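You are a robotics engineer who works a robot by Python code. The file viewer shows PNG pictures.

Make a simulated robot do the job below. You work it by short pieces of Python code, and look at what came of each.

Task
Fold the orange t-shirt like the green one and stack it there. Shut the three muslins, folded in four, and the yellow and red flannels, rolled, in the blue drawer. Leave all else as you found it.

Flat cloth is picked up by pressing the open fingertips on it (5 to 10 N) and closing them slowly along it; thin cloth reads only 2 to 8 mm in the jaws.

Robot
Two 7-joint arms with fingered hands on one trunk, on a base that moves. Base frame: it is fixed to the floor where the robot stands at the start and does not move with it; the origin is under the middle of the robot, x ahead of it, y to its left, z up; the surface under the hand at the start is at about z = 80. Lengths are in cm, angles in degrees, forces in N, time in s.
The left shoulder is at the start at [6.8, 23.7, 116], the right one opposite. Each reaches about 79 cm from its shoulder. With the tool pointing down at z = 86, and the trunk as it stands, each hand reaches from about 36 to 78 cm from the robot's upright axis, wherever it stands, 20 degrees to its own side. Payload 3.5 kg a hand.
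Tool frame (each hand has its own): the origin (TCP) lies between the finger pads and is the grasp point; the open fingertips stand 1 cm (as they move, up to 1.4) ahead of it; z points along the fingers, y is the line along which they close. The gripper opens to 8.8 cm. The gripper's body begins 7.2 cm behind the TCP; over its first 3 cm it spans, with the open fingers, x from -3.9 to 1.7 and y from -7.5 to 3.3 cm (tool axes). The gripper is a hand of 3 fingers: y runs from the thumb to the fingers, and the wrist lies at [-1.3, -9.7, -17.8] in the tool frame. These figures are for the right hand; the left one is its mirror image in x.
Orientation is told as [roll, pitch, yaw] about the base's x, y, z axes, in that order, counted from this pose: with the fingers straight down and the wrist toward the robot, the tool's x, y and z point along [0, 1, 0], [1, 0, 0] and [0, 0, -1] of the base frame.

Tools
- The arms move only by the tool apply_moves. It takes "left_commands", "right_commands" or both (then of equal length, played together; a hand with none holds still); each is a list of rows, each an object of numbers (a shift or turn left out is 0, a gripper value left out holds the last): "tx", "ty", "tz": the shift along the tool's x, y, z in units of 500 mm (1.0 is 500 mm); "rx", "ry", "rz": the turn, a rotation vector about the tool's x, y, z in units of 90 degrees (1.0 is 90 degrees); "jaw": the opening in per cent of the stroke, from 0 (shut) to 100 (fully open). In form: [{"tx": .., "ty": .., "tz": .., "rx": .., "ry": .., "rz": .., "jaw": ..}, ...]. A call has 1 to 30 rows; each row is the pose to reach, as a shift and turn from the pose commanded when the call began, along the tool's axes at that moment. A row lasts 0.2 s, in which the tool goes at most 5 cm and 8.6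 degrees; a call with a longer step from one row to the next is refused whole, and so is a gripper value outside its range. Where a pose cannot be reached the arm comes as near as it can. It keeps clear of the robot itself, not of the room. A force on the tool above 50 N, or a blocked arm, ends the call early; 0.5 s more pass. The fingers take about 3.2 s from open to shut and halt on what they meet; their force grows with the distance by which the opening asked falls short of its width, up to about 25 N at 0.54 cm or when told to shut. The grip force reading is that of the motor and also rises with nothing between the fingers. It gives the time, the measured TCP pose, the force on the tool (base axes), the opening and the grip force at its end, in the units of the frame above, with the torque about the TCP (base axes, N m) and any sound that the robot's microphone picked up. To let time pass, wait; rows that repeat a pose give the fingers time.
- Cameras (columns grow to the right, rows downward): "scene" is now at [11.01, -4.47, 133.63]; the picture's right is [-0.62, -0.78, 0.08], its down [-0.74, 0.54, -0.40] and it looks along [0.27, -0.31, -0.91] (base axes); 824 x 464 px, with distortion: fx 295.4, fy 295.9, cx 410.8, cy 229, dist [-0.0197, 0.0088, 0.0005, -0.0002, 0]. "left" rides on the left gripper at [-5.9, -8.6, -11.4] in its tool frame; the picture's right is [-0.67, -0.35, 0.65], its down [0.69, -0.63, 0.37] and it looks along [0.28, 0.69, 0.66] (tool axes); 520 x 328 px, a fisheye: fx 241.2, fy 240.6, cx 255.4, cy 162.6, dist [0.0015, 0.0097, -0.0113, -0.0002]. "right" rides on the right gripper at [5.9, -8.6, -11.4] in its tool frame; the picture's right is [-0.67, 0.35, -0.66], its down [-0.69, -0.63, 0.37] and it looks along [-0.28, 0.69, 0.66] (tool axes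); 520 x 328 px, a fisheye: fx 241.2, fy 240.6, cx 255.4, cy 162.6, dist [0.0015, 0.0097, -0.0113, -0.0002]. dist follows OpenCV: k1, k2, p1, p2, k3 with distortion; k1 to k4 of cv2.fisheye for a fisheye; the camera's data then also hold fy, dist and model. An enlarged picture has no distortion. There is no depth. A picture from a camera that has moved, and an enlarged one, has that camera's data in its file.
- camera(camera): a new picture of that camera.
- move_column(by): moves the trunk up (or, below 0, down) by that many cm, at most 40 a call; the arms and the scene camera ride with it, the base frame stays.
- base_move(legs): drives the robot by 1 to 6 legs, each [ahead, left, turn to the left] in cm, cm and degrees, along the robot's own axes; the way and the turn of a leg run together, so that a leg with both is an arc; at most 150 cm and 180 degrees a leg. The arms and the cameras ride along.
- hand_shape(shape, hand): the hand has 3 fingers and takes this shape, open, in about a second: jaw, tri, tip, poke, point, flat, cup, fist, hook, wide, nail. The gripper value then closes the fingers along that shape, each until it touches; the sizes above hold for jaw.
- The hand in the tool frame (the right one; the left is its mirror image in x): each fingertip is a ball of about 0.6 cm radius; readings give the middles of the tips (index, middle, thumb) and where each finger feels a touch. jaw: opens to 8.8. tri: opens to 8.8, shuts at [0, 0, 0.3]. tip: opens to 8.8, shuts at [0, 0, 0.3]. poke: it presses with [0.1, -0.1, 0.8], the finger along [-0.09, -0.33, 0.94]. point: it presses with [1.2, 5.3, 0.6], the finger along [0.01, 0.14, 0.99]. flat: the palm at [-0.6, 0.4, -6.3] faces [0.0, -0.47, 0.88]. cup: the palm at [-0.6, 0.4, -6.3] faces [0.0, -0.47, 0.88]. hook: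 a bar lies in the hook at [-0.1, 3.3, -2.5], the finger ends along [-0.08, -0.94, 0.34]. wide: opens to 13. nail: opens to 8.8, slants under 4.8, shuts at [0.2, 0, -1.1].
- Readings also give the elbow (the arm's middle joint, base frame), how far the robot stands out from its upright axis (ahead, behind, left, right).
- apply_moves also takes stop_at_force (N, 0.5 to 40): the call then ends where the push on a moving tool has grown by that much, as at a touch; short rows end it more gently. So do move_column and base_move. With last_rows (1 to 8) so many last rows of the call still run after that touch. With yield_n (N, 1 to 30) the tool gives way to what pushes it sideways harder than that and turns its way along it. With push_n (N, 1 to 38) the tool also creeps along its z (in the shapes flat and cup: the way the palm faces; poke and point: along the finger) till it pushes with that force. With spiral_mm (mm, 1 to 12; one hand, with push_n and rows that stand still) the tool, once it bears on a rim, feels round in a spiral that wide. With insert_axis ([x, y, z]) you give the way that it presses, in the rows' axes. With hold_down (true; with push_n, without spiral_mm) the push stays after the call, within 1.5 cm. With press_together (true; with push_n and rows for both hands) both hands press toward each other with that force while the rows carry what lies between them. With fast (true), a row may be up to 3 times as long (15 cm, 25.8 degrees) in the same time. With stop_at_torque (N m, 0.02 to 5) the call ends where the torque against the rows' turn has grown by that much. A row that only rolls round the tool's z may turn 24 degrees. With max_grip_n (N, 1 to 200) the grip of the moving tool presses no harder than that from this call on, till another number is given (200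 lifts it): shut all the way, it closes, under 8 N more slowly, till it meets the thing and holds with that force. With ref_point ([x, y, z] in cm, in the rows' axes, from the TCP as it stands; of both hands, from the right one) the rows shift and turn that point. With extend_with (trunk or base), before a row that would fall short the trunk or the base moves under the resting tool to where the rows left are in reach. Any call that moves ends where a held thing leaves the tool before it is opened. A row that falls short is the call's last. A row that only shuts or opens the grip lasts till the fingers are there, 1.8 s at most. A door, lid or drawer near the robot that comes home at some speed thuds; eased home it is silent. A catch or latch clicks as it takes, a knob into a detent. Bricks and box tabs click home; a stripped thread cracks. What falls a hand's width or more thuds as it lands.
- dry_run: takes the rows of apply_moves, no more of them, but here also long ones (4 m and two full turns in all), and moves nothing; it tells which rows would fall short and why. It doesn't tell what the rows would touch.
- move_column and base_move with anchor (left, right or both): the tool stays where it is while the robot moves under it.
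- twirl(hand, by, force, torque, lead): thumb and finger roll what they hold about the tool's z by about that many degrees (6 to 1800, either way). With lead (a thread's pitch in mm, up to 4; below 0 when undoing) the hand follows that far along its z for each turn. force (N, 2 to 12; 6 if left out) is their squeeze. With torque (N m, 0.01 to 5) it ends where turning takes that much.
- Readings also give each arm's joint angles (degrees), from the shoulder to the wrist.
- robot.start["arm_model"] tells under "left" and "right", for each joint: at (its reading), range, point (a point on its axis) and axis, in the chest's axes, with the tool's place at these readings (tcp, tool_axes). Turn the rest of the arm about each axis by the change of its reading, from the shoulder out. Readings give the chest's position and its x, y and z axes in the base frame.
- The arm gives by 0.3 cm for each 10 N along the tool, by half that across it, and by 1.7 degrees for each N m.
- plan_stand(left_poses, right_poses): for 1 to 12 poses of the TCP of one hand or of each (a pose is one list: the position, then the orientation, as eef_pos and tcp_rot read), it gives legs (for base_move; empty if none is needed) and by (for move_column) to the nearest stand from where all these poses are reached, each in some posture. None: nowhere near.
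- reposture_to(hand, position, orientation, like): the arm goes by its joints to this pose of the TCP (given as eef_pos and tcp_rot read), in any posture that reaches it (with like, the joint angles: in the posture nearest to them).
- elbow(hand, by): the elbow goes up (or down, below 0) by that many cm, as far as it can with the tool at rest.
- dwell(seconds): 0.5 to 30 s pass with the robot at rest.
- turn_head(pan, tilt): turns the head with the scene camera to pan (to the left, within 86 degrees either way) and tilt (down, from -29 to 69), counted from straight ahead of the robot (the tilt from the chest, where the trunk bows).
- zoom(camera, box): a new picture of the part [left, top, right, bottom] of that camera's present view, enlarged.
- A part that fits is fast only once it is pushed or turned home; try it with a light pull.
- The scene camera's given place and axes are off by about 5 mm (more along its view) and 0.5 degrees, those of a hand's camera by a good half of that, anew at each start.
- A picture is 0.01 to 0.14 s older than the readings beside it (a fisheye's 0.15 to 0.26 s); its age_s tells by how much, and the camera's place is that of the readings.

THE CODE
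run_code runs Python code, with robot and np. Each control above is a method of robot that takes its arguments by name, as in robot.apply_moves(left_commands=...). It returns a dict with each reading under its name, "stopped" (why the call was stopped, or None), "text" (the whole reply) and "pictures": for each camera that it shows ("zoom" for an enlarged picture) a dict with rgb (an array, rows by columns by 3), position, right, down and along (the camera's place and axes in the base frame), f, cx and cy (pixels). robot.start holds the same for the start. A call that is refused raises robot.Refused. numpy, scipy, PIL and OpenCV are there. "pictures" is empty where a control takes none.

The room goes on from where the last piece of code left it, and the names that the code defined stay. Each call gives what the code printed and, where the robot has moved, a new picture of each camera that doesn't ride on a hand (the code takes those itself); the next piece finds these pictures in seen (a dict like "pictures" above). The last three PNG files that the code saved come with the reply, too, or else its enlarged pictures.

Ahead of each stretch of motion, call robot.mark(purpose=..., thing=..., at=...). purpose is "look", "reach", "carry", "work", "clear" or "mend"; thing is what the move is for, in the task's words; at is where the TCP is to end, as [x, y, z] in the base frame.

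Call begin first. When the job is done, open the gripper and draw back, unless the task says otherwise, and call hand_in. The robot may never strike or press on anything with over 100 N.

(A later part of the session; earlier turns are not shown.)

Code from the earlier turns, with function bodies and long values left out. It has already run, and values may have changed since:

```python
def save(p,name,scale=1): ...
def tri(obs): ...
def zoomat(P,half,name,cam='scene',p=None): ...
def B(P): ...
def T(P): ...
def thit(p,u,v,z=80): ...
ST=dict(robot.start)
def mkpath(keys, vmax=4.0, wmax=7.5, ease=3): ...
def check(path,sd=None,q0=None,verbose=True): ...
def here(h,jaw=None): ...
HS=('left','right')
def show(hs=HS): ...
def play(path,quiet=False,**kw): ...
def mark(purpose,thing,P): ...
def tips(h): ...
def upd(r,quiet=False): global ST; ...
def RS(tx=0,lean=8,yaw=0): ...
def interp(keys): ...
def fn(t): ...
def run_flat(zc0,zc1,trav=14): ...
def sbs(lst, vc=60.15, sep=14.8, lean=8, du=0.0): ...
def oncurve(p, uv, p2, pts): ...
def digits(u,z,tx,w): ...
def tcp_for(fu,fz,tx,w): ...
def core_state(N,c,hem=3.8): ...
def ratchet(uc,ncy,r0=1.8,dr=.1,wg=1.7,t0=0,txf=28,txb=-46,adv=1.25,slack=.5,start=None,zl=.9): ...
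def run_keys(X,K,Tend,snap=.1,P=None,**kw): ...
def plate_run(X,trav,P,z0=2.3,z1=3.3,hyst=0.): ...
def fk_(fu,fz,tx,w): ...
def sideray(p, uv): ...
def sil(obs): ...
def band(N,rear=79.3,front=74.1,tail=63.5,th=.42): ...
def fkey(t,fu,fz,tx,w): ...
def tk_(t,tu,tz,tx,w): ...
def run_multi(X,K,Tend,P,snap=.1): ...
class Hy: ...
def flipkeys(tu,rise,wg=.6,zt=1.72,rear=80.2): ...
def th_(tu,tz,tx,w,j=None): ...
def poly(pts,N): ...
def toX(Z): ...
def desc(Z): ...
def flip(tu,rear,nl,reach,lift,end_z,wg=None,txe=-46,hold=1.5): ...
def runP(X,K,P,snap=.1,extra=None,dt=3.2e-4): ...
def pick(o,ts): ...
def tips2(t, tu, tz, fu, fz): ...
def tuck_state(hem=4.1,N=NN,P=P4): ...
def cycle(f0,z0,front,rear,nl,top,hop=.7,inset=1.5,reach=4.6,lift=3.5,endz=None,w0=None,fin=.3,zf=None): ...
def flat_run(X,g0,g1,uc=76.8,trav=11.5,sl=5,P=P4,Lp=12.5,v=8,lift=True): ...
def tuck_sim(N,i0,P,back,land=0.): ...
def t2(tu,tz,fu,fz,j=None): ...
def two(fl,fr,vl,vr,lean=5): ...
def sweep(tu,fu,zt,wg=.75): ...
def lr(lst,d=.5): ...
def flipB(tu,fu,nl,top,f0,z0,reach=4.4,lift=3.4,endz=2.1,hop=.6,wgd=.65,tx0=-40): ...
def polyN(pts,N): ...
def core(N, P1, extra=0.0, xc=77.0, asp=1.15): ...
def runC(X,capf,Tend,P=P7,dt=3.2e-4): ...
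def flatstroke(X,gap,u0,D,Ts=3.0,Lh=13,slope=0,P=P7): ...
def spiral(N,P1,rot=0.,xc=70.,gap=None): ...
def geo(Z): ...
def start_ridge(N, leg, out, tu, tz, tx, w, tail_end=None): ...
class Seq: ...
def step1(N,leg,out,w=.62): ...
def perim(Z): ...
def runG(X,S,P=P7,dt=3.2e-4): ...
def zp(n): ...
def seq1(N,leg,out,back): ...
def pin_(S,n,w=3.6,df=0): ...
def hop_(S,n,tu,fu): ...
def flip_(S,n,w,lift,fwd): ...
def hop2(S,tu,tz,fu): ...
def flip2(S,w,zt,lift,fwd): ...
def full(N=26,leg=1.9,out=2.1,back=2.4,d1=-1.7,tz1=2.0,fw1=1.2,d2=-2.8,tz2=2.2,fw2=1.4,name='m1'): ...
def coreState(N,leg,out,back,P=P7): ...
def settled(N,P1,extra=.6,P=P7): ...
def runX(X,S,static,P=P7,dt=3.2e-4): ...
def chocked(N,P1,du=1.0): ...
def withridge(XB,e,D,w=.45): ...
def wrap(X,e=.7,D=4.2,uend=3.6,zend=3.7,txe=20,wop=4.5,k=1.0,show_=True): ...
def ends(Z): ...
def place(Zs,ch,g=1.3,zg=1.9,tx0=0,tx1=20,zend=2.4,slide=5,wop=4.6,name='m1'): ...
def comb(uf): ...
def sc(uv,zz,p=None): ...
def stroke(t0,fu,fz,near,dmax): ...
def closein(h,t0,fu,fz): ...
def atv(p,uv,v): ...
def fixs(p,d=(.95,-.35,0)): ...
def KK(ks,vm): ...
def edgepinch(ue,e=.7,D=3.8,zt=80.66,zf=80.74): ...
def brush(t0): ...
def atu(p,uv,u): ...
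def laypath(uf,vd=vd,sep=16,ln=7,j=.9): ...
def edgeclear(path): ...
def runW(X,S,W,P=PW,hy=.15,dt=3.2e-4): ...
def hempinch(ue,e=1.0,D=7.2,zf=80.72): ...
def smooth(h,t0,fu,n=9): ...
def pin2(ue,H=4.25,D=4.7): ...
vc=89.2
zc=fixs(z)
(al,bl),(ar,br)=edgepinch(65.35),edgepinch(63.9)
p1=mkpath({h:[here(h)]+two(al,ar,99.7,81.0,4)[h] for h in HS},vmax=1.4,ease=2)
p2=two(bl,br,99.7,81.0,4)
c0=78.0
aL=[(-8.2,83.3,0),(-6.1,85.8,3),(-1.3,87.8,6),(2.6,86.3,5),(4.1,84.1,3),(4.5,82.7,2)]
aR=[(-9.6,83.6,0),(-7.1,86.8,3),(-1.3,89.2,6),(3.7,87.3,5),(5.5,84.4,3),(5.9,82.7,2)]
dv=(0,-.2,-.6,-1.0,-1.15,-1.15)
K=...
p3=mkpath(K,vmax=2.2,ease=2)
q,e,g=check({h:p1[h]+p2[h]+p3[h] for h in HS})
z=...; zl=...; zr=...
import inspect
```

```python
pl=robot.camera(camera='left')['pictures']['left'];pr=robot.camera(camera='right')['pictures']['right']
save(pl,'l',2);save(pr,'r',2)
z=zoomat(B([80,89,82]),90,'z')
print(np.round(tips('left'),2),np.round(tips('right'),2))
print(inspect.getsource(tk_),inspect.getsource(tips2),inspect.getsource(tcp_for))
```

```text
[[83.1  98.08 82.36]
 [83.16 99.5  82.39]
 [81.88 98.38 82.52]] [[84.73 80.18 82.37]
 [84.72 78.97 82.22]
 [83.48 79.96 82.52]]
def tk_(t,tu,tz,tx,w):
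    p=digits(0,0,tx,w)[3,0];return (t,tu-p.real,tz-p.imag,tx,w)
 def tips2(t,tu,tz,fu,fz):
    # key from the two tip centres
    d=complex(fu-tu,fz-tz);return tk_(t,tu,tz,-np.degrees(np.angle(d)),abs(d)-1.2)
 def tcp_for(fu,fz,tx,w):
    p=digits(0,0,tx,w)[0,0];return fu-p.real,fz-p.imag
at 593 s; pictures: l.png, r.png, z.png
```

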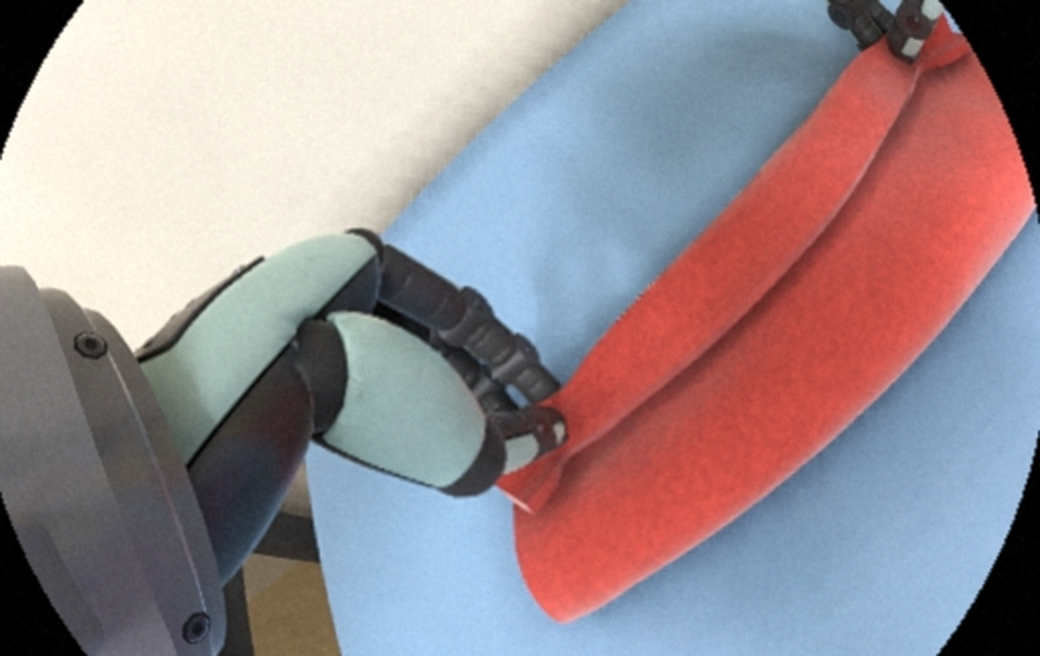

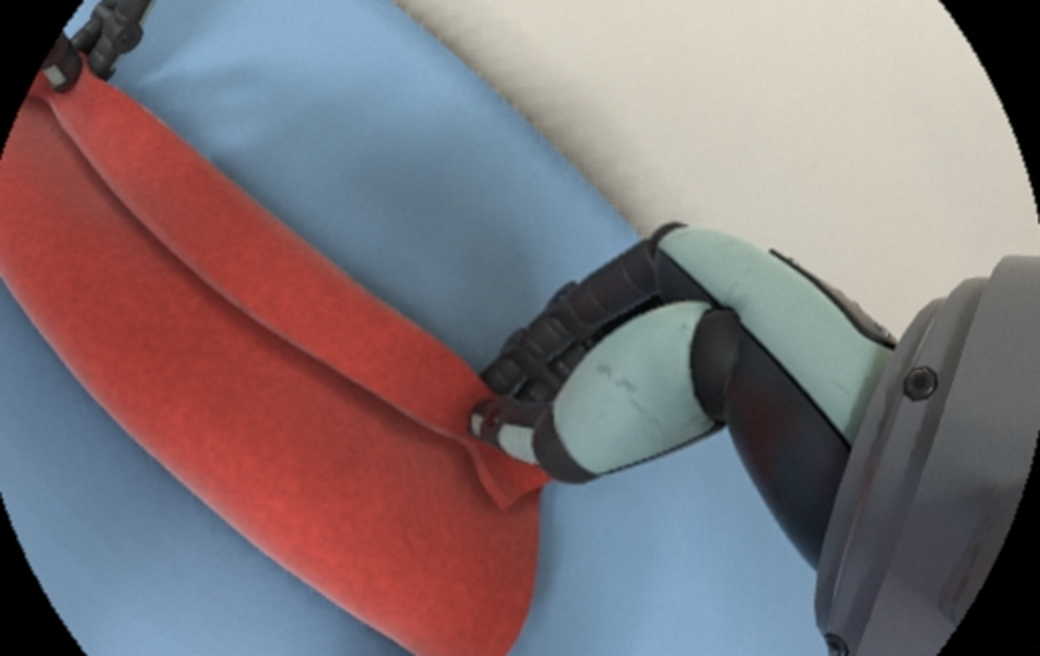

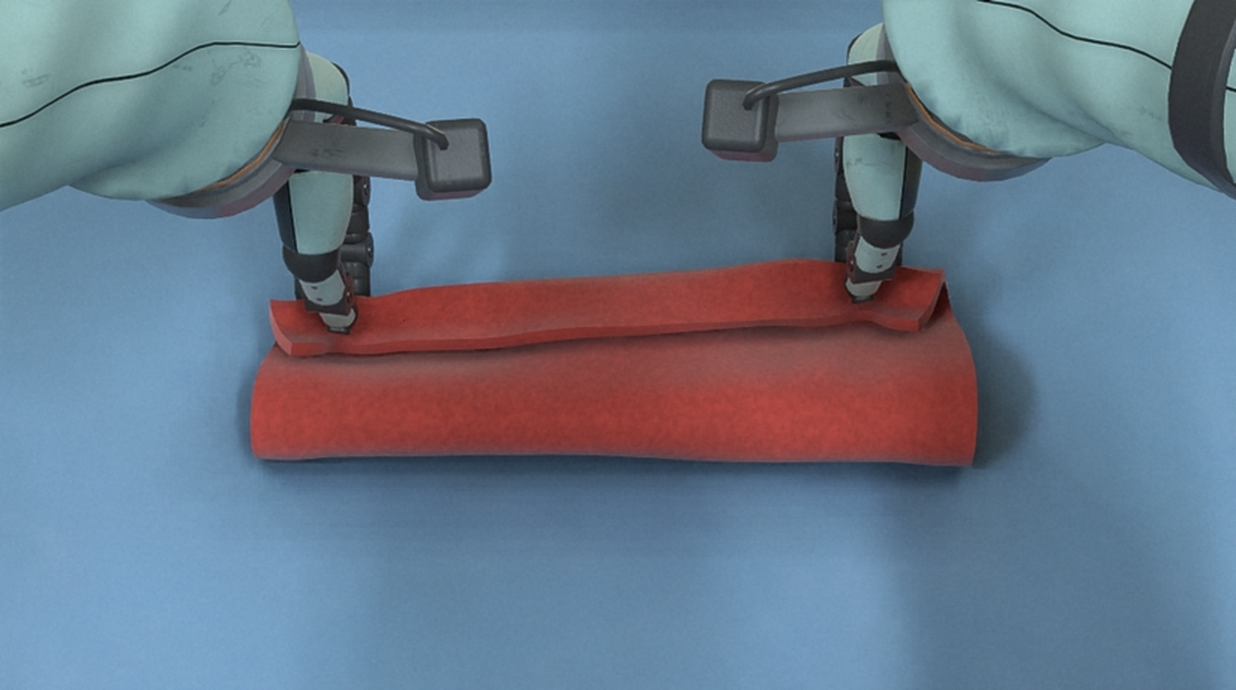

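```python
tl=tips('left')[2];tr=tips('right')[2]
def rel(t):
    tu,tz=t[0],t[2]
    return [th_(tu,tz,2,.7,4.5),th_(tu,tz+.05,1,1.2,4.5),th_(tu,tz+.1,0,1.75,4.5),th_(tu,tz+.3,-1,2.3,4.5),th_(tu-.1,tz+.8,-2,2.85,4.5),th_(tu-.4,tz+1.8,-3,3.4,4.5)]
fl=rel(tl);fr=rel(tr)
endk=[th_(80.2,86.0,-4,3.95,4.5),th_(78.6,87.0,-4,4.4,4.5),th_(77.8,87.2,-4,4.5,4.5)]
path=two(fl+endk,fr+endk,98.6,79.8,4)
print(np.round(fl,2));check(path)
mark('clear','red flannel',[80.5,89.2,87.2])
play(path)
pl=robot.camera(camera='left')['pictures']['left'];pr=robot.camera(camera='right')['pictures']['right']
save(pl,'l',2);save(pr,'r',2)
z=zoomat(B([80,89,82]),90,'z')
```

```text
[[82.84 82.78  2.    4.5 ]
 [83.08 82.83  1.    4.5 ]
 [83.35 82.89  0.    4.5 ]
 [83.62 83.1  -1.    4.5 ]
 [83.79 83.63 -2.    4.5 ]
 [83.76 84.67 -3.    4.5 ]]
N 9 err {'left': (np.float64(0.02), 2), 'right': (np.float64(0.02), 1)} gap 4.0 8 low 92.4 jump 19 {'left': [81.0, 37.0, -78.0, 70.0, 64.0, -61.0, 84.0], 'right': [89.0, 36.0, -92.0, 68.0, 69.0, -53.0, 88.0]}
t595.5 l P[80.61 98.63 87.55] rpy[-4. -4. -0.] F[ 2.9  1.7 -0.1] open 4.4 grip 0.0 q[82, 37, -79, 70, 65, -60, 85]
t595.5 r P[80.66 79.8  87.54] rpy[ 4. -4.  0.] F[ 0.9 -0.4 -0.1] open 4.42 grip 0.1 q[91, 36, -94, 69, 70, -52, 89]
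at 596 s; pictures: scene, l.png, r.png, z.png
```

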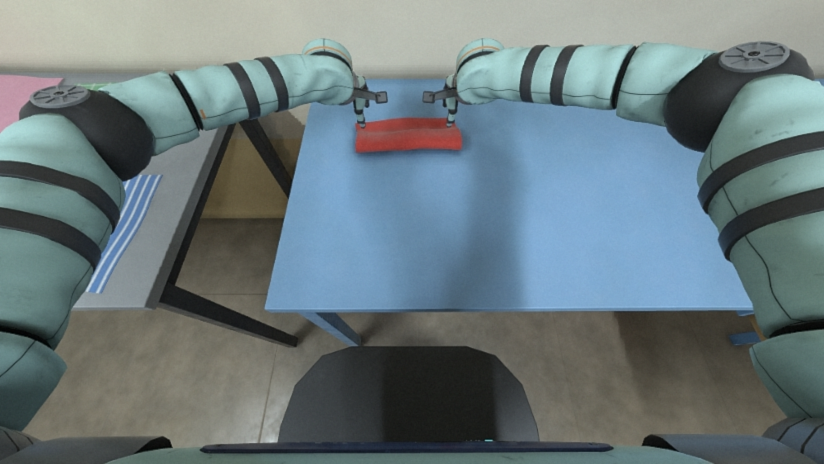

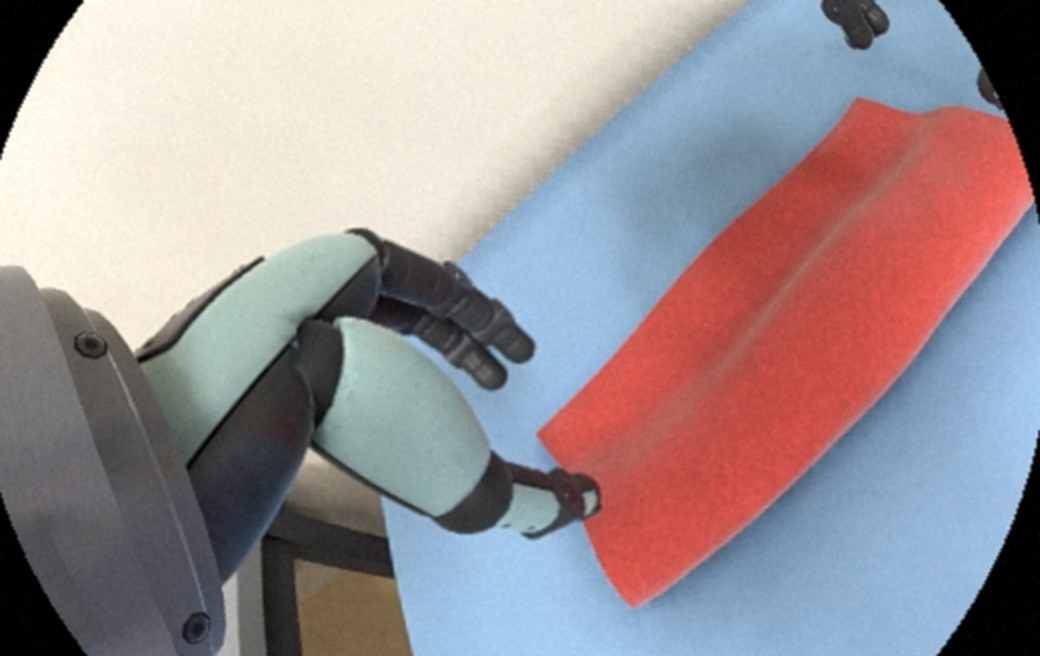

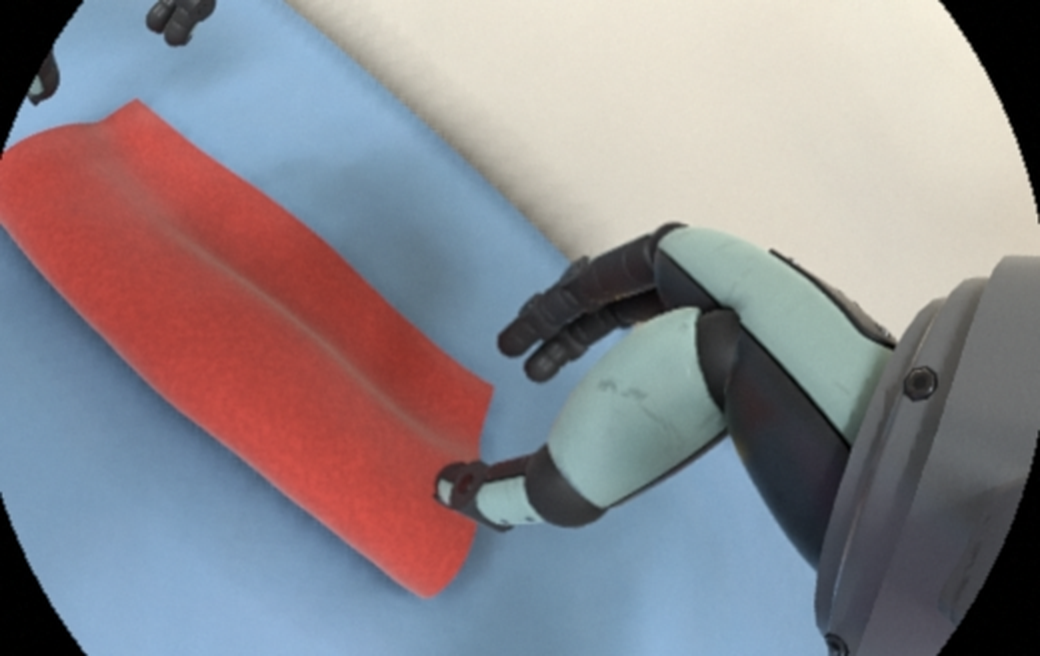

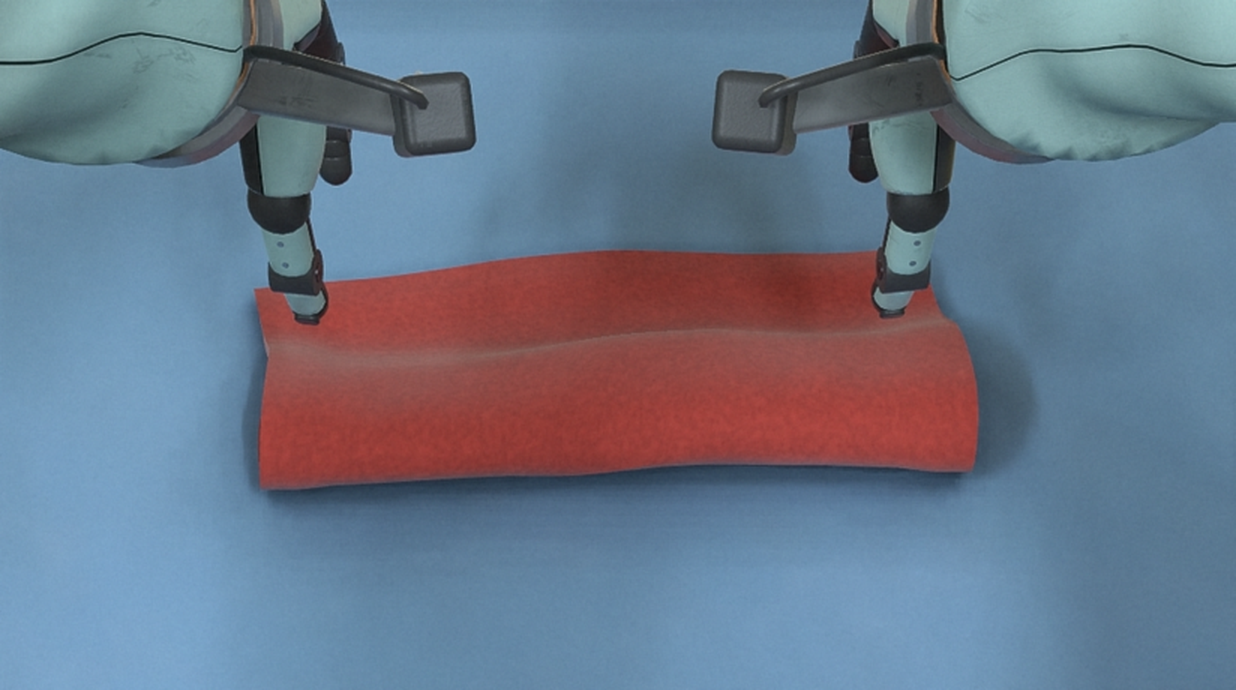

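```python
zl=zoomat(B([80,100,82]),70,'zl',cam='left',p=pl);zr=zoomat(B([80,78,82]),70,'zr',cam='right',p=pr)
print(zl['rgb'].shape,z['rgb'].shape)
```

```text
(520, 520, 3) (460, 824, 3)
at 596 s; pictures: zl.png, zr.png
```

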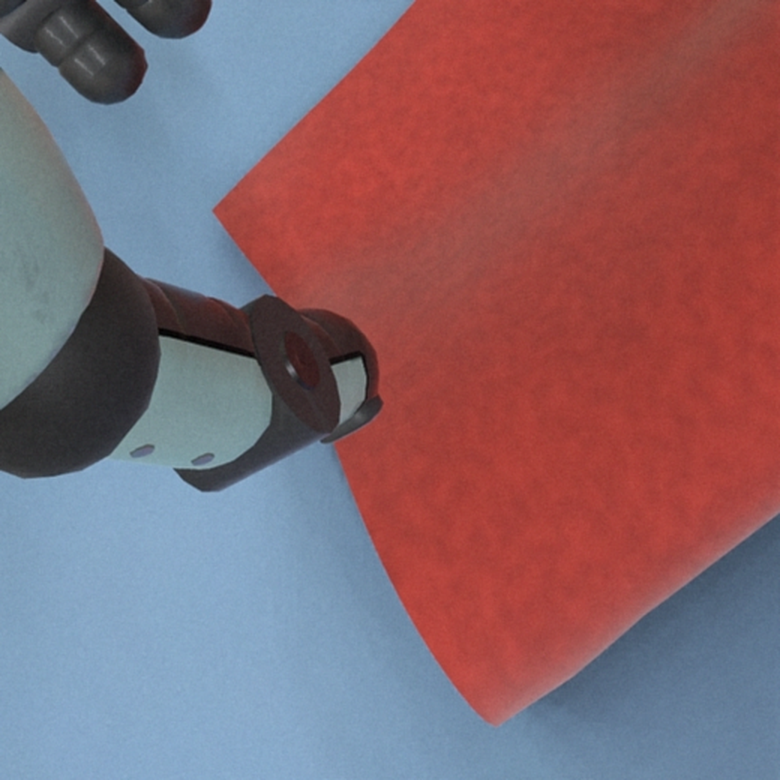

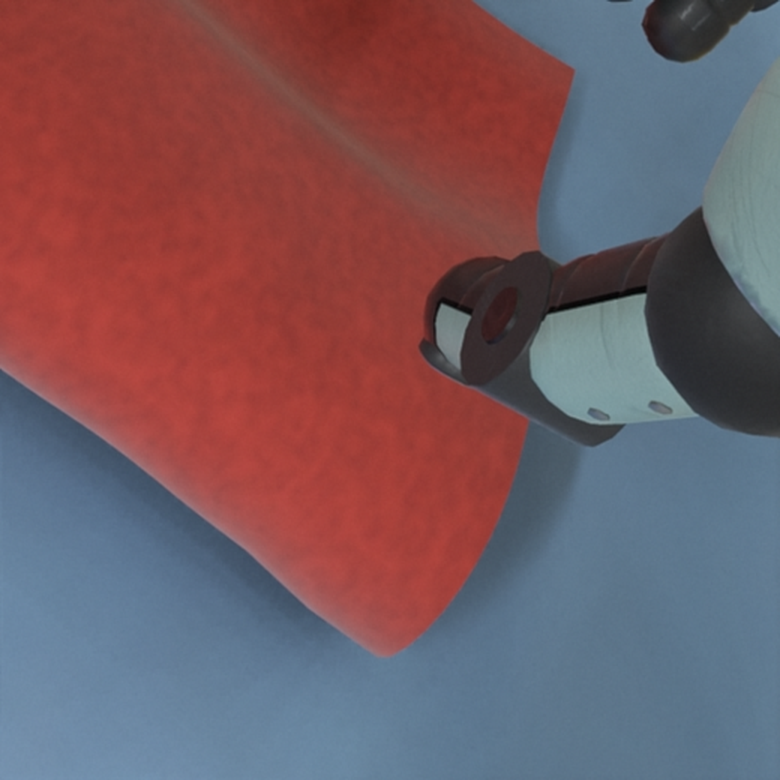

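```python
zf=fixs(z)
# tail corners
print('tail L',np.round(T(tri([(pl,538/2,434/2),(pr,137/2,99/2)])),1),np.round(T(tri([(pl,538/2,434/2),(zf,254/1.5,290/1.5)])),1))
print('tail R',np.round(T(tri([(pl,857/2,97/2),(pr,493/2,387/2)])),1))
print('tail mid',np.round(T(tri([(pl,716/2,240/2),(pr,322/2,237/2)])),1),np.round(thit(zf,620/1.5,250/1.5,80.5),1))
# end profiles: left end as seen in right camera / scene
for uv in [(265,488),(259,450),(262,400),(268,357),(262,325),(254,290)]: print('Lend',atv(zf,np.array(uv)/1.5,101.6),np.round(thit(zf,uv[0]/1.5,uv[1]/1.5,82),1))
Lend=np.array([(636,606),(620,582),(602,545),(585,512),(560,465),(538,434)])/2
for uv in [(261,485),(259,450),(262,400),(268,357),(262,325)]: print('L',oncurve(zf,np.array(uv)/1.5,pl,Lend))
Rend=np.array([(428,598),(450,580),(468,550),(477,520),(480,480),(481,445),(493,387)])/2
for uv in [(973,468),(977,430),(974,380),(962,335),(947,321),(935,295)]: print('R',oncurve(zf,np.array(uv)/1.5,pr,Rend))
# near side silhouettes
for zz in (81.2,81.6):
    print(zz,'scene',[np.round(thit(zf,a/1.5,b/1.5,zz),1)[:2].tolist() for a,b in [(270,489),(420,480),(560,474),(700,465),(850,464),(970,470)]])
    print(zz,'left',[np.round(thit(pl,a/2,b/2,zz),1)[:2].tolist() for a,b in [(640,605),(720,552),(800,485),(900,385),(1000,250)]])
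    print(zz,'right',[np.round(thit(pr,a/2,b/2,zz),1)[:2].tolist() for a,b in [(420,595),(340,540),(260,470),(150,385),(50,275)]])
# crest silhouettes
cs=np.array([(270,357),(370,368),(470,358),(560,343),(690,329),(800,335),(940,319)])/1.5
for uv in [(920,140),(880,190),(830,240),(780,300),(730,365)]: print('crest',oncurve(pl,np.array(uv)/2,zf,cs))
for uv in [(120,185),(190,245),(260,290),(330,350),(410,420)]: print('crestR',oncurve(pr,np.array(uv)/2,zf,cs))
```

```text
tail L [ 85.2 101.8  80.8] [ 85.1 102.   80.6]
tail R [86.3 77.9 82. ]
tail mid [87.  88.9 81. ] [87.4 88.6 80.5]
Lend [ 78.3 101.6  77.8] [ 74.5 100.6  82. ]
Lend [ 78.7 101.6  79.3] [ 76.2 100.9  82. ]
Lend [ 80.8 101.6  79.6] [ 78.5 101.   82. ]
Lend [ 83.2 101.6  79.4] [ 80.5 101.   82. ]
Lend [ 83.3 101.6  80.8] [ 82.1 101.3  82. ]
Lend [ 83.2 101.6  82.5] [ 83.8 101.7  82. ]
L (array([ 75.3, 100.9,  81.3]), np.float64(0.1))
L (array([ 77.2, 101.2,  80.9]), np.float64(0.1))
L (array([ 79.8, 101.3,  80.7]), np.float64(0.1))
L (array([ 81.2, 101.1,  81.3]), np.float64(0.1))
L (array([ 83.7, 101.7,  80.4]), np.float64(0.2))
R (array([76.2, 76.3, 81. ]), np.float64(5.7))
R (array([76.4, 76.4, 82.6]), np.float64(0.1))
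R (array([77.6, 76.6, 83.7]), np.float64(0.1))
R (array([79.3, 76.9, 84. ]), np.float64(0.1))
R (array([78.3, 77.7, 85.6]), np.float64(0.1))
R (array([80.7, 77.8, 84.5]), np.float64(0.1))
81.2 scene [[75.2, 100.6], [75.6, 95.5], [75.8, 90.7], [76.2, 85.8], [76.2, 80.6], [75.9, 76.5]]
81.2 left [[74.9, 100.8], [75.0, 97.1], [75.2, 93.5], [75.3, 88.4], [75.6, 81.1]]
81.2 right [[76.3, 76.4], [76.4, 80.3], [76.8, 84.2], [76.3, 89.2], [76.2, 95.4]]
81.6 scene [[74.8, 100.5], [75.2, 95.4], [75.4, 90.7], [75.8, 85.8], [75.8, 80.7], [75.5, 76.6]]
81.6 left [[74.8, 100.6], [74.9, 97.1], [75.1, 93.5], [75.3, 88.5], [75.5, 81.4]]
81.6 right [[76.2, 76.6], [76.3, 80.4], [76.6, 84.2], [76.2, 89.1], [76.1, 95.1]]
crest (array([80.8, 79.8, 82.9]), np.float64(0.7))
crest (array([80.9, 83. , 82.6]), np.float64(0.3))
crest (array([80.9, 86.4, 82.8]), np.float64(0.2))
crest (array([80.7, 89.6, 82.5]), np.float64(0.4))
crest (array([80.1, 92.7, 82.5]), np.float64(0.2))
crestR (array([81.9, 97.8, 80.2]), np.float64(0.7))
crestR (array([82.3, 92.9, 80.3]), np.float64(0.4))
crestR (array([83.4, 89.2, 80. ]), np.float64(0.9))
crestR (array([83.3, 84.9, 80.4]), np.float64(0.3))
crestR (array([82.9, 80.2, 80.8]), np.float64(1.5))
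at 596 s; pictures: none, as the robot has not moved
```

```python
def gripseq(tu,fu,u0):
    w=fu-tu-1.2
    a=t2(tu,81.35,fu,81.45)
    S=[]
    for i,(s,zz) in enumerate([(.15,87.2),(.4,86.6),(.65,85.7),(.85,84.7),(.96,83.7),(1,82.7),(1,82.0),(1,a[1])]):
        S.append((u0+(a[0]-u0)*s,zz,-4+(a[2]+4)*s,w))
    n=11
    for i in range(1,n+1):
        s=i/n;wi=w+(1.4-w)*s
        f_=fu-1.7*s;z_=81.35+.9*max(0,(s-.25)/.75)
        S.append(t2(f_-wi-1.2,z_,f_,z_+.05*(1-s),wi if i<n else .9))
    S+= [S[-1]]*2
    return S
fl=gripseq(73.7,82.2,80.6);fr=gripseq(74.7,83.1,80.6)
print(np.round(fl,2))
N=len(fl);ss=np.clip([.15,.4,.65,.85,.96]+[1]*(N-5),0,1)
path={'left':[(np.array([k[0],98.6+(97.1-98.6)*s,k[1]]),RS(k[2],4+3*s)['left'],k[3]) for k,s in zip(fl,ss)],
      'right':[(np.array([k[0],79.8+(80.8-79.8)*s,k[1]]),RS(k[2],4+3*s)['right'],k[3]) for k,s in zip(fr,ss)]}
check(path)
```

```text
[[ 8.020e+01  8.720e+01 -3.500e+00  7.300e+00]
 [ 7.954e+01  8.660e+01 -2.670e+00  7.300e+00]
 [ 7.888e+01  8.570e+01 -1.840e+00  7.300e+00]
 [ 7.835e+01  8.470e+01 -1.170e+00  7.300e+00]
 [ 7.805e+01  8.370e+01 -8.100e-01  7.300e+00]
 [ 7.795e+01  8.270e+01 -6.700e-01  7.300e+00]
 [ 7.795e+01  8.200e+01 -6.700e-01  7.300e+00]
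 [ 7.795e+01  8.153e+01 -6.700e-01  7.300e+00]
 [ 7.806e+01  8.152e+01 -3.300e-01  6.760e+00]
 [ 7.818e+01  8.153e+01 -3.200e-01  6.230e+00]
 [ 7.829e+01  8.157e+01 -3.000e-01  5.690e+00]
 [ 7.840e+01  8.169e+01 -2.900e-01  5.150e+00]
 [ 7.852e+01  8.180e+01 -2.700e-01  4.620e+00]
 [ 7.863e+01  8.192e+01 -2.500e-01  4.080e+00]
 [ 7.874e+01  8.204e+01 -2.200e-01  3.550e+00]
 [ 7.886e+01  8.216e+01 -1.900e-01  3.010e+00]
 [ 7.897e+01  8.228e+01 -1.400e-01  2.470e+00]
 [ 7.909e+01  8.240e+01 -8.000e-02  1.940e+00]
 [ 7.920e+01  8.252e+01 -0.000e+00  9.000e-01]
 [ 7.920e+01  8.252e+01 -0.000e+00  9.000e-01]
 [ 7.920e+01  8.252e+01 -0.000e+00  9.000e-01]]
N 21 err {'left': (np.float64(0.02), 5), 'right': (np.float64(0.02), 4)} gap 2.8 18 low 91.2 jump 1 {'left': [78.0, 33.0, -80.0, 65.0, 65.0, -55.0, 82.0], 'right': [86.0, 31.0, -94.0, 60.0, 72.0, -46.0, 83.0]}
at 596 s; pictures: none, as the robot has not moved
```

```python
mark('reach','red flannel',[79.6,89,82.5])
play(path,max_grip_n=8)
pl=robot.camera(camera='left')['pictures']['left'];pr=robot.camera(camera='right')['pictures']['right']
save(pl,'l',2);save(pr,'r',2)
z=zoomat(B([80,89,82]),90,'z')
```

```text
t600.2 l P[79.19 97.05 82.54] rpy[-7.  0.  0.] F[-0.3 -0.   0.2] open 1.2 grip 7.4 q[78, 33, -79, 66, 65, -56, 83]
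t600.2 r P[80.1  80.9  82.48] rpy[ 7. -0.  0.] F[-0.7 -1.3 -0.9] open 0.9 grip 5.4 q[85, 31, -93, 61, 70, -47, 84]
at 600 s; pictures: scene, l.png, r.png, z.png
```

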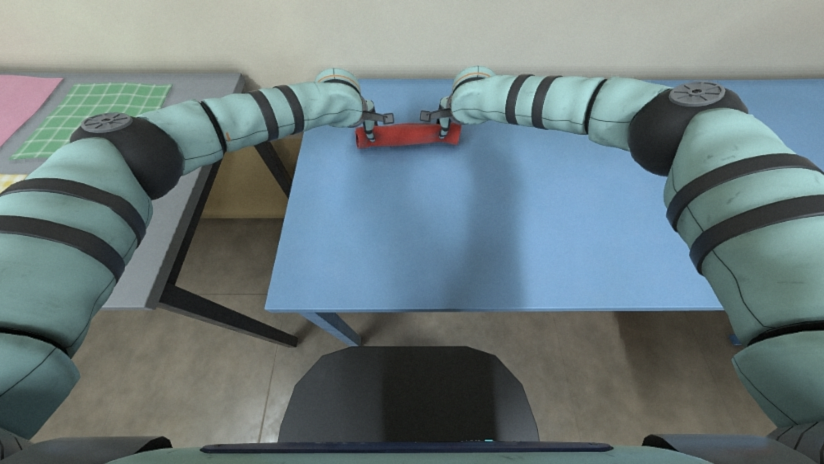

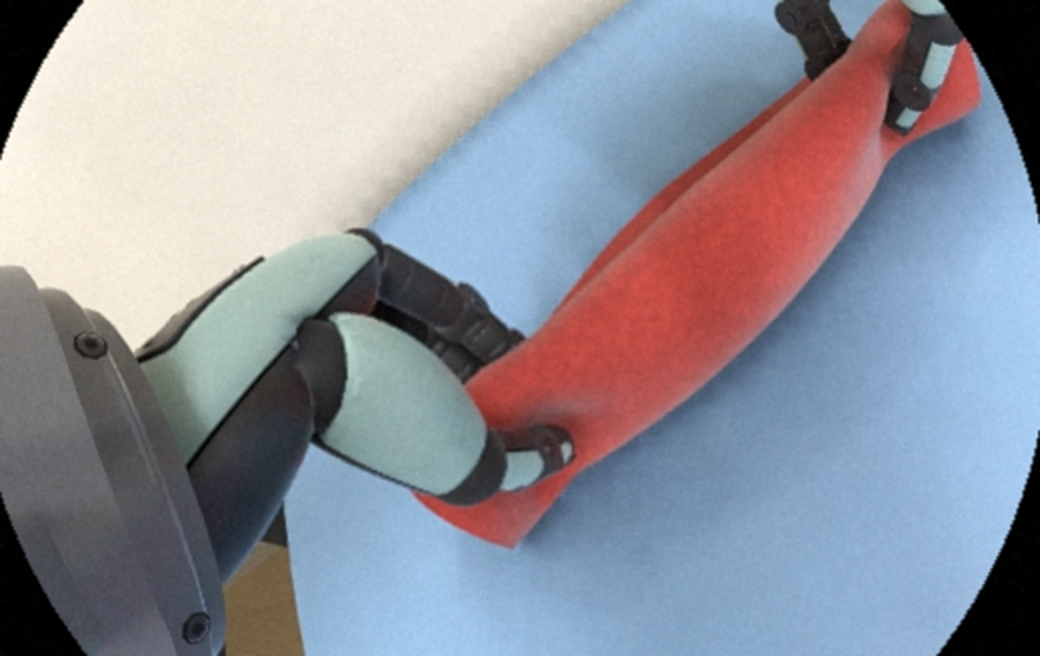

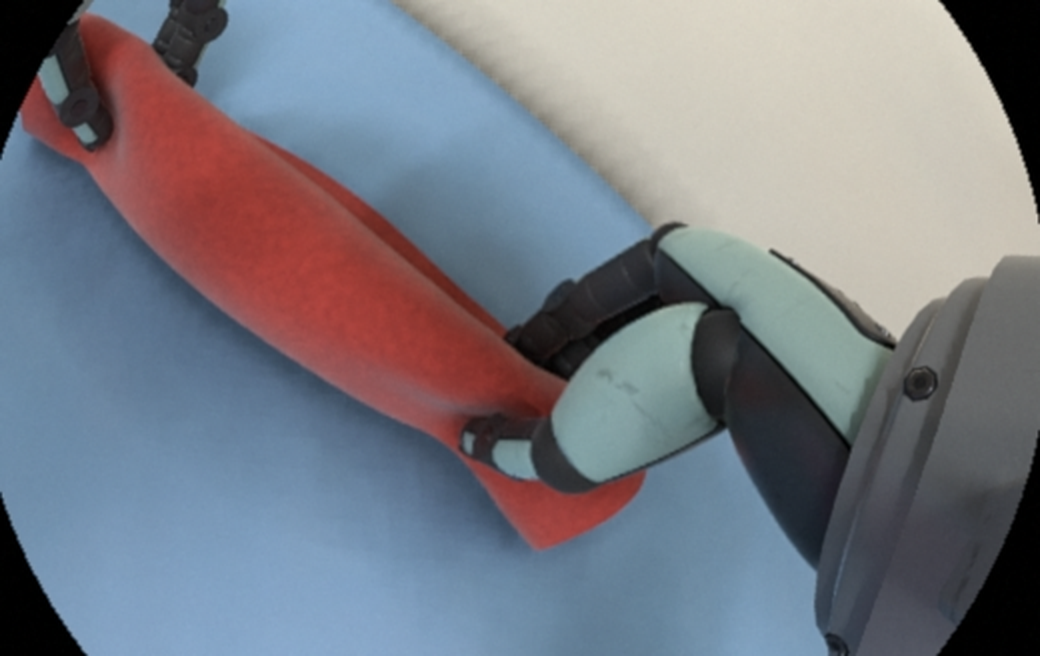

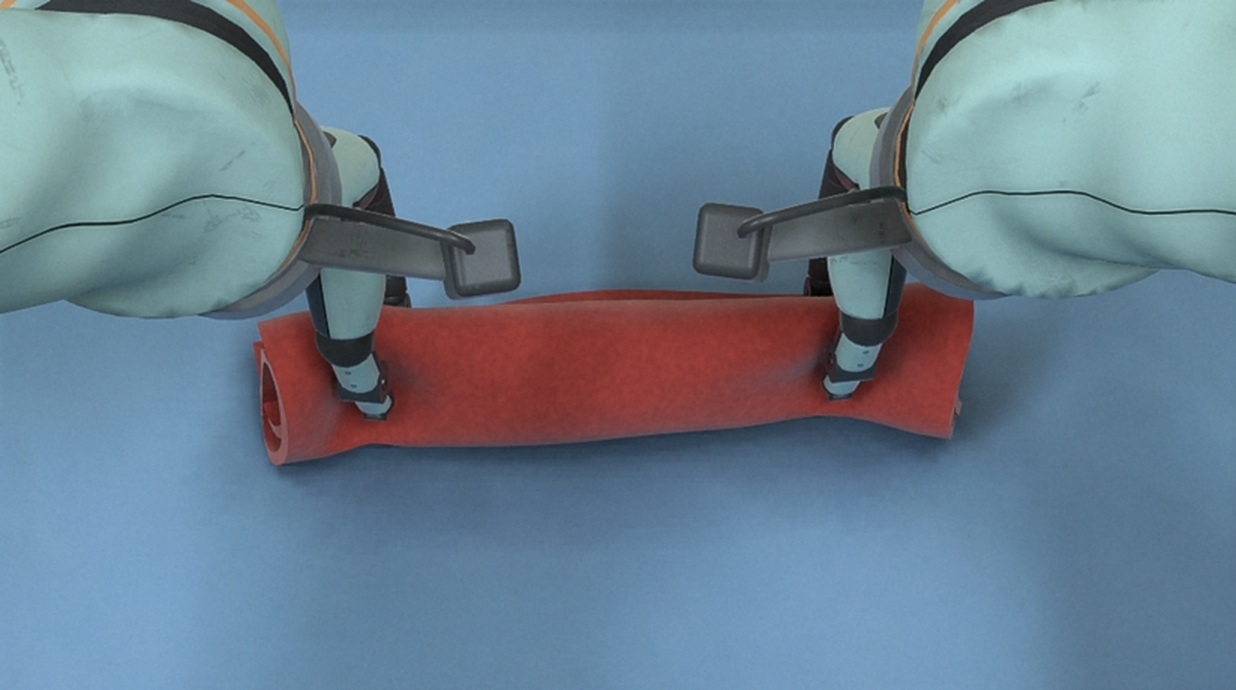

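```python
z1=zoomat(B([77.8,100.6,82.3]),22,'z1');z2=zoomat(B([78.8,77.3,82.3]),22,'z2')
```

```text
at 600 s; pictures: z1.png, z2.png
```

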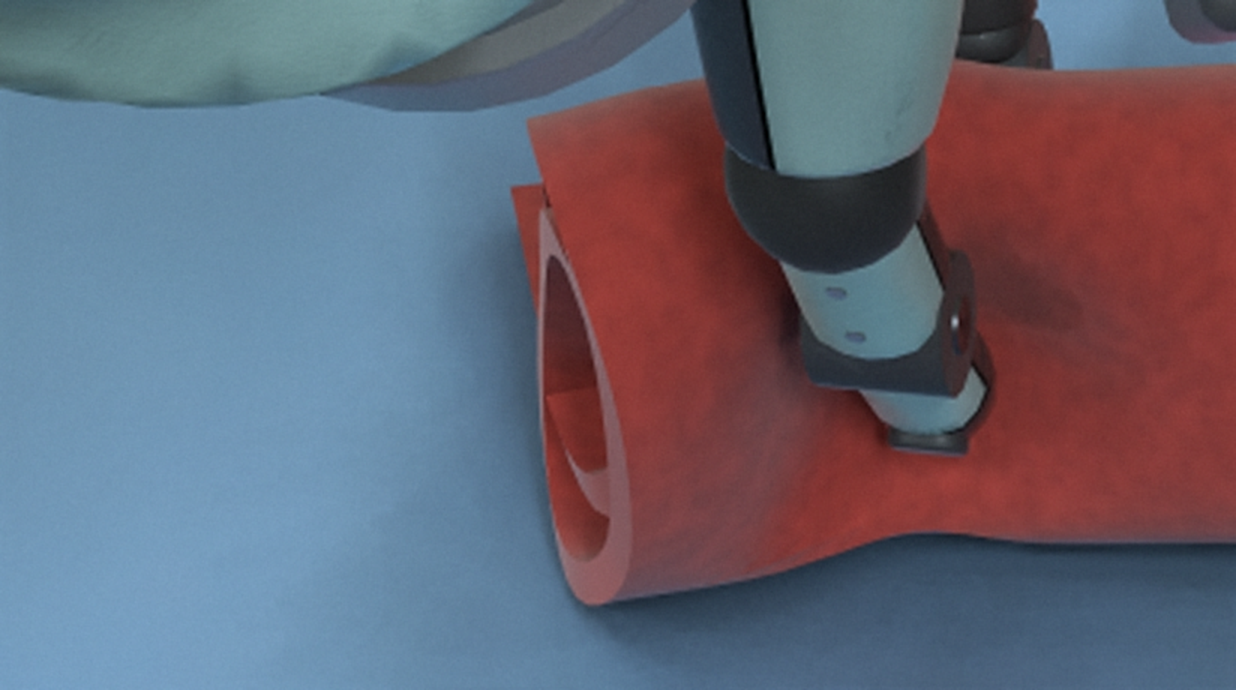

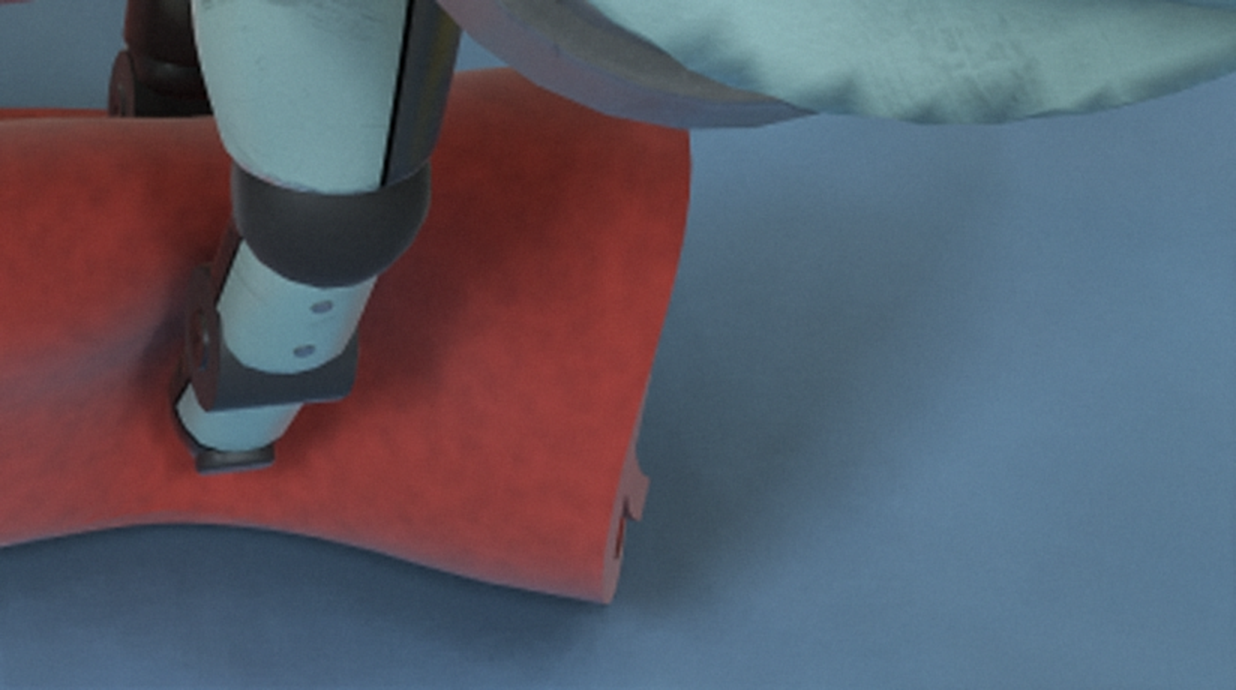

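```python
vm=88.95
keys={h:[here(h,.9)] for h in HS}
for (u,zz,tx) in [(79.4,86,-1),(77.5,91.5,-7),(73,95,-14)]:
    for h in HS: keys[h].append((np.array([u,vm+(8.05 if h=='left' else -8.05),zz]),RS(tx,7)[h],.9))
path=mkpath(keys,vmax=3.0);check(path)
mark('carry','red flannel',[36,-19.5,63.8])
play(path)
pl=robot.camera(camera='left')['pictures']['left'];pr=robot.camera(camera='right')['pictures']['right']
save(pl,'l',2);save(pr,'r',2)
z=zoomat(B([73,89,94]),110,'z')
```

```text
N 8 err {'left': (np.float64(0.02), 1), 'right': (np.float64(0.01), 0)} gap 2.6 7 low 93.0 jump 8 {'left': [82.0, 49.0, -76.0, 104.0, 54.0, -77.0, 110.0], 'right': [93.0, 50.0, -91.0, 103.0, 54.0, -69.0, 117.0]}
t602.3 l P[72.93 97.04 94.97] rpy[ -7. -14.  -0.] F[ 0.9  1.6 -0.3] open 1.1 grip 7.9 q[82, 50, -77, 104, 54, -76, 111]
t602.3 r P[73.06 80.86 95.05] rpy[  7. -14.  -0.] F[ 1.1  0.2 -1.2] open 0.8 grip 0.7 q[94, 50, -92, 103, 55, -69, 118]
at 603 s; pictures: scene, l.png, r.png, z.png
```

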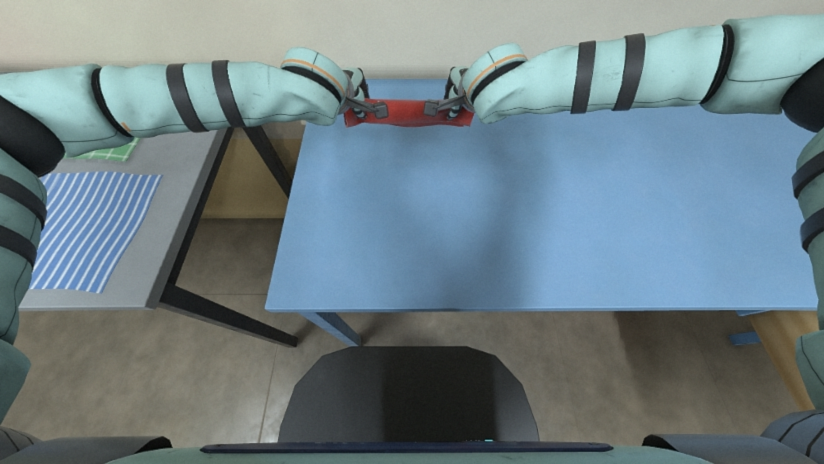

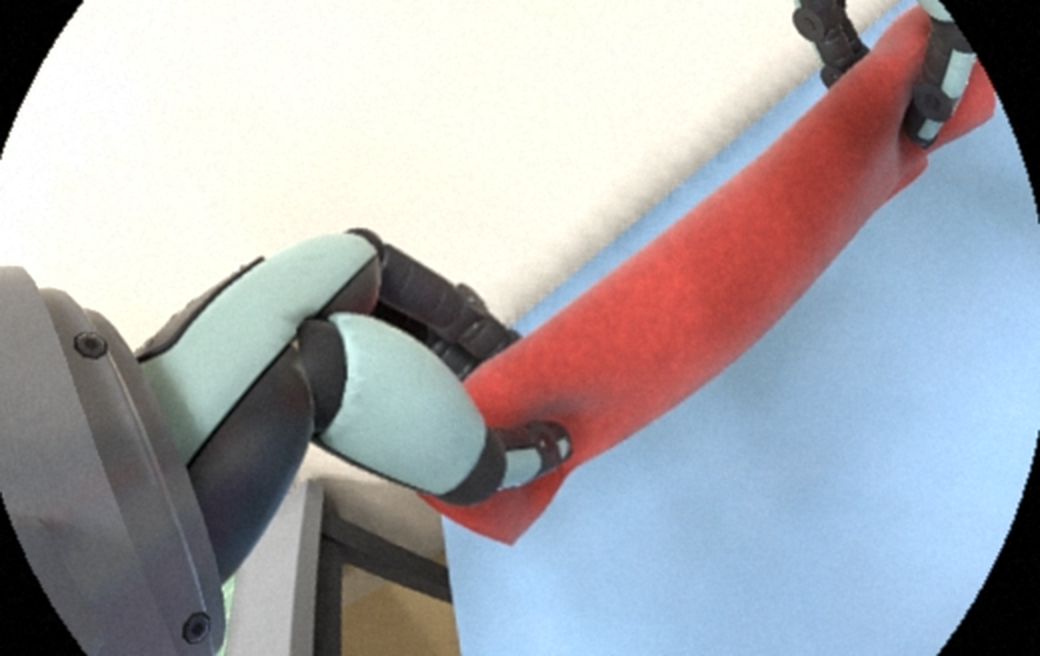

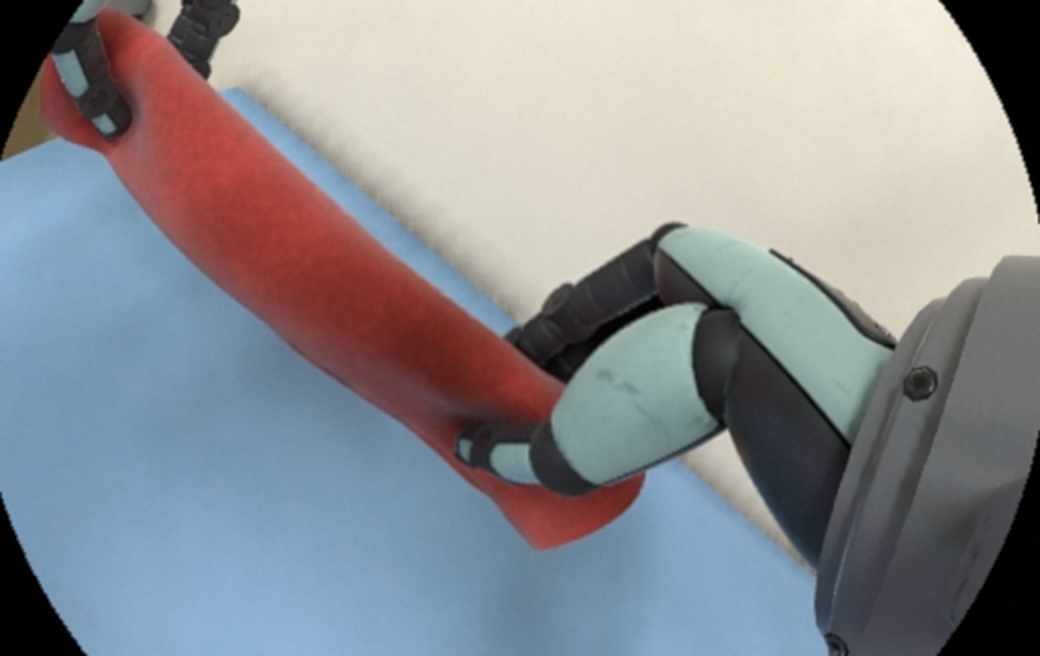

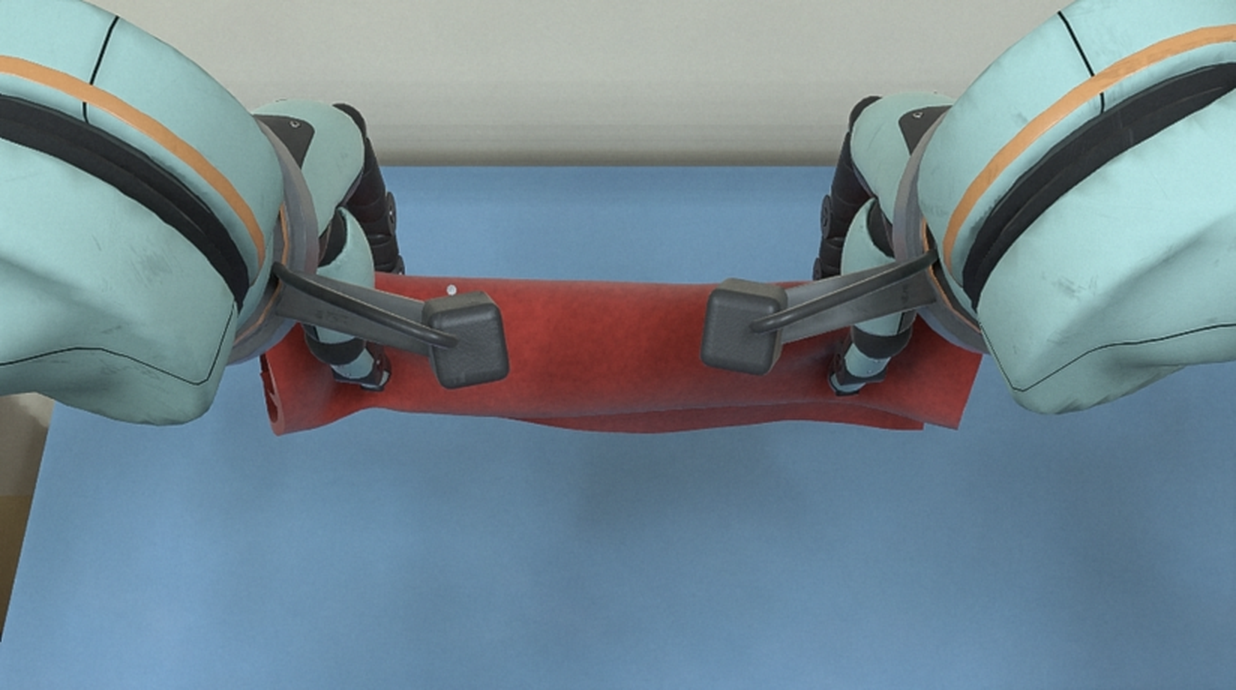

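```python
r=upd(robot.apply_moves(right_commands=[{'jaw':0.3/8.8*100}],max_grip_n=8),True);show()
print(r['text'][-900:])
pr=robot.camera(camera='right')['pictures']['right'];save(pr,'r',2)
```

```text
t603.4 l P[72.93 97.04 94.98] rpy[ -7. -14.  -0.] F[ 0.8  1.9 -0.2] open 1.1 grip 8.4 q[82, 50, -77, 104, 54, -76, 111]
t603.4 r P[72.99 80.87 95.08] rpy[  7. -13.  -0.] F[ 1.2  0.5 -1.7] open 0.7 grip 7.5 q[94, 50, -92, 103, 56, -69, 118]
.95, 0.37], [0.0, -0.98, 0.19]]
left_joint angles: [82.2, 50.1, -76.9, 104.4, 54.3, -76.2, 110.9]
left_elbow: [67.4, 117.1, 114.4]
right_eef_pos: [85.22, 67.86, 95.08]
right_tcp_rot: [7.1, -13.5, -9.6]
right_contact_force: [1.3, 0.3, -1.7]
right_mean force: [1.25, 0.23, -1.7]
right_wrist_torque: [-0.34, 0.29, -0.2]
right_opening: 0.7
right_grip_force: 7.5
right_shape: jaw
right_fingertips: [[0.53, 0.7, 0.3], [-0.95, 0.91, 0.27], [0.05, -1.2, 0.21]]
right_joint angles: [94.3, 49.8, -91.9, 103.3, 55.5, -68.8, 117.8]
right_elbow: [55.8, 44.2, 119.4]
right joints allow a turn about the tool's z of: [50.0, -50.0]
trunk travel left (down, up): [-23.3, 22.2]
robot x, y, heading: [27.75, 85.38, -9.7]
stands out: [63.0, 26.0, 44.0, 43.0]
chest position: [29.17, 85.28, 115.63]
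chest axes: [[0.9767, -0.1673, -0.1342], [0.1688, 0.9857, -0.0001], [0.1323, -0.0226, 0.991]]
head pan, tilt: [-0.1, 54.9]
at 603 s; pictures: scene, r.png
```

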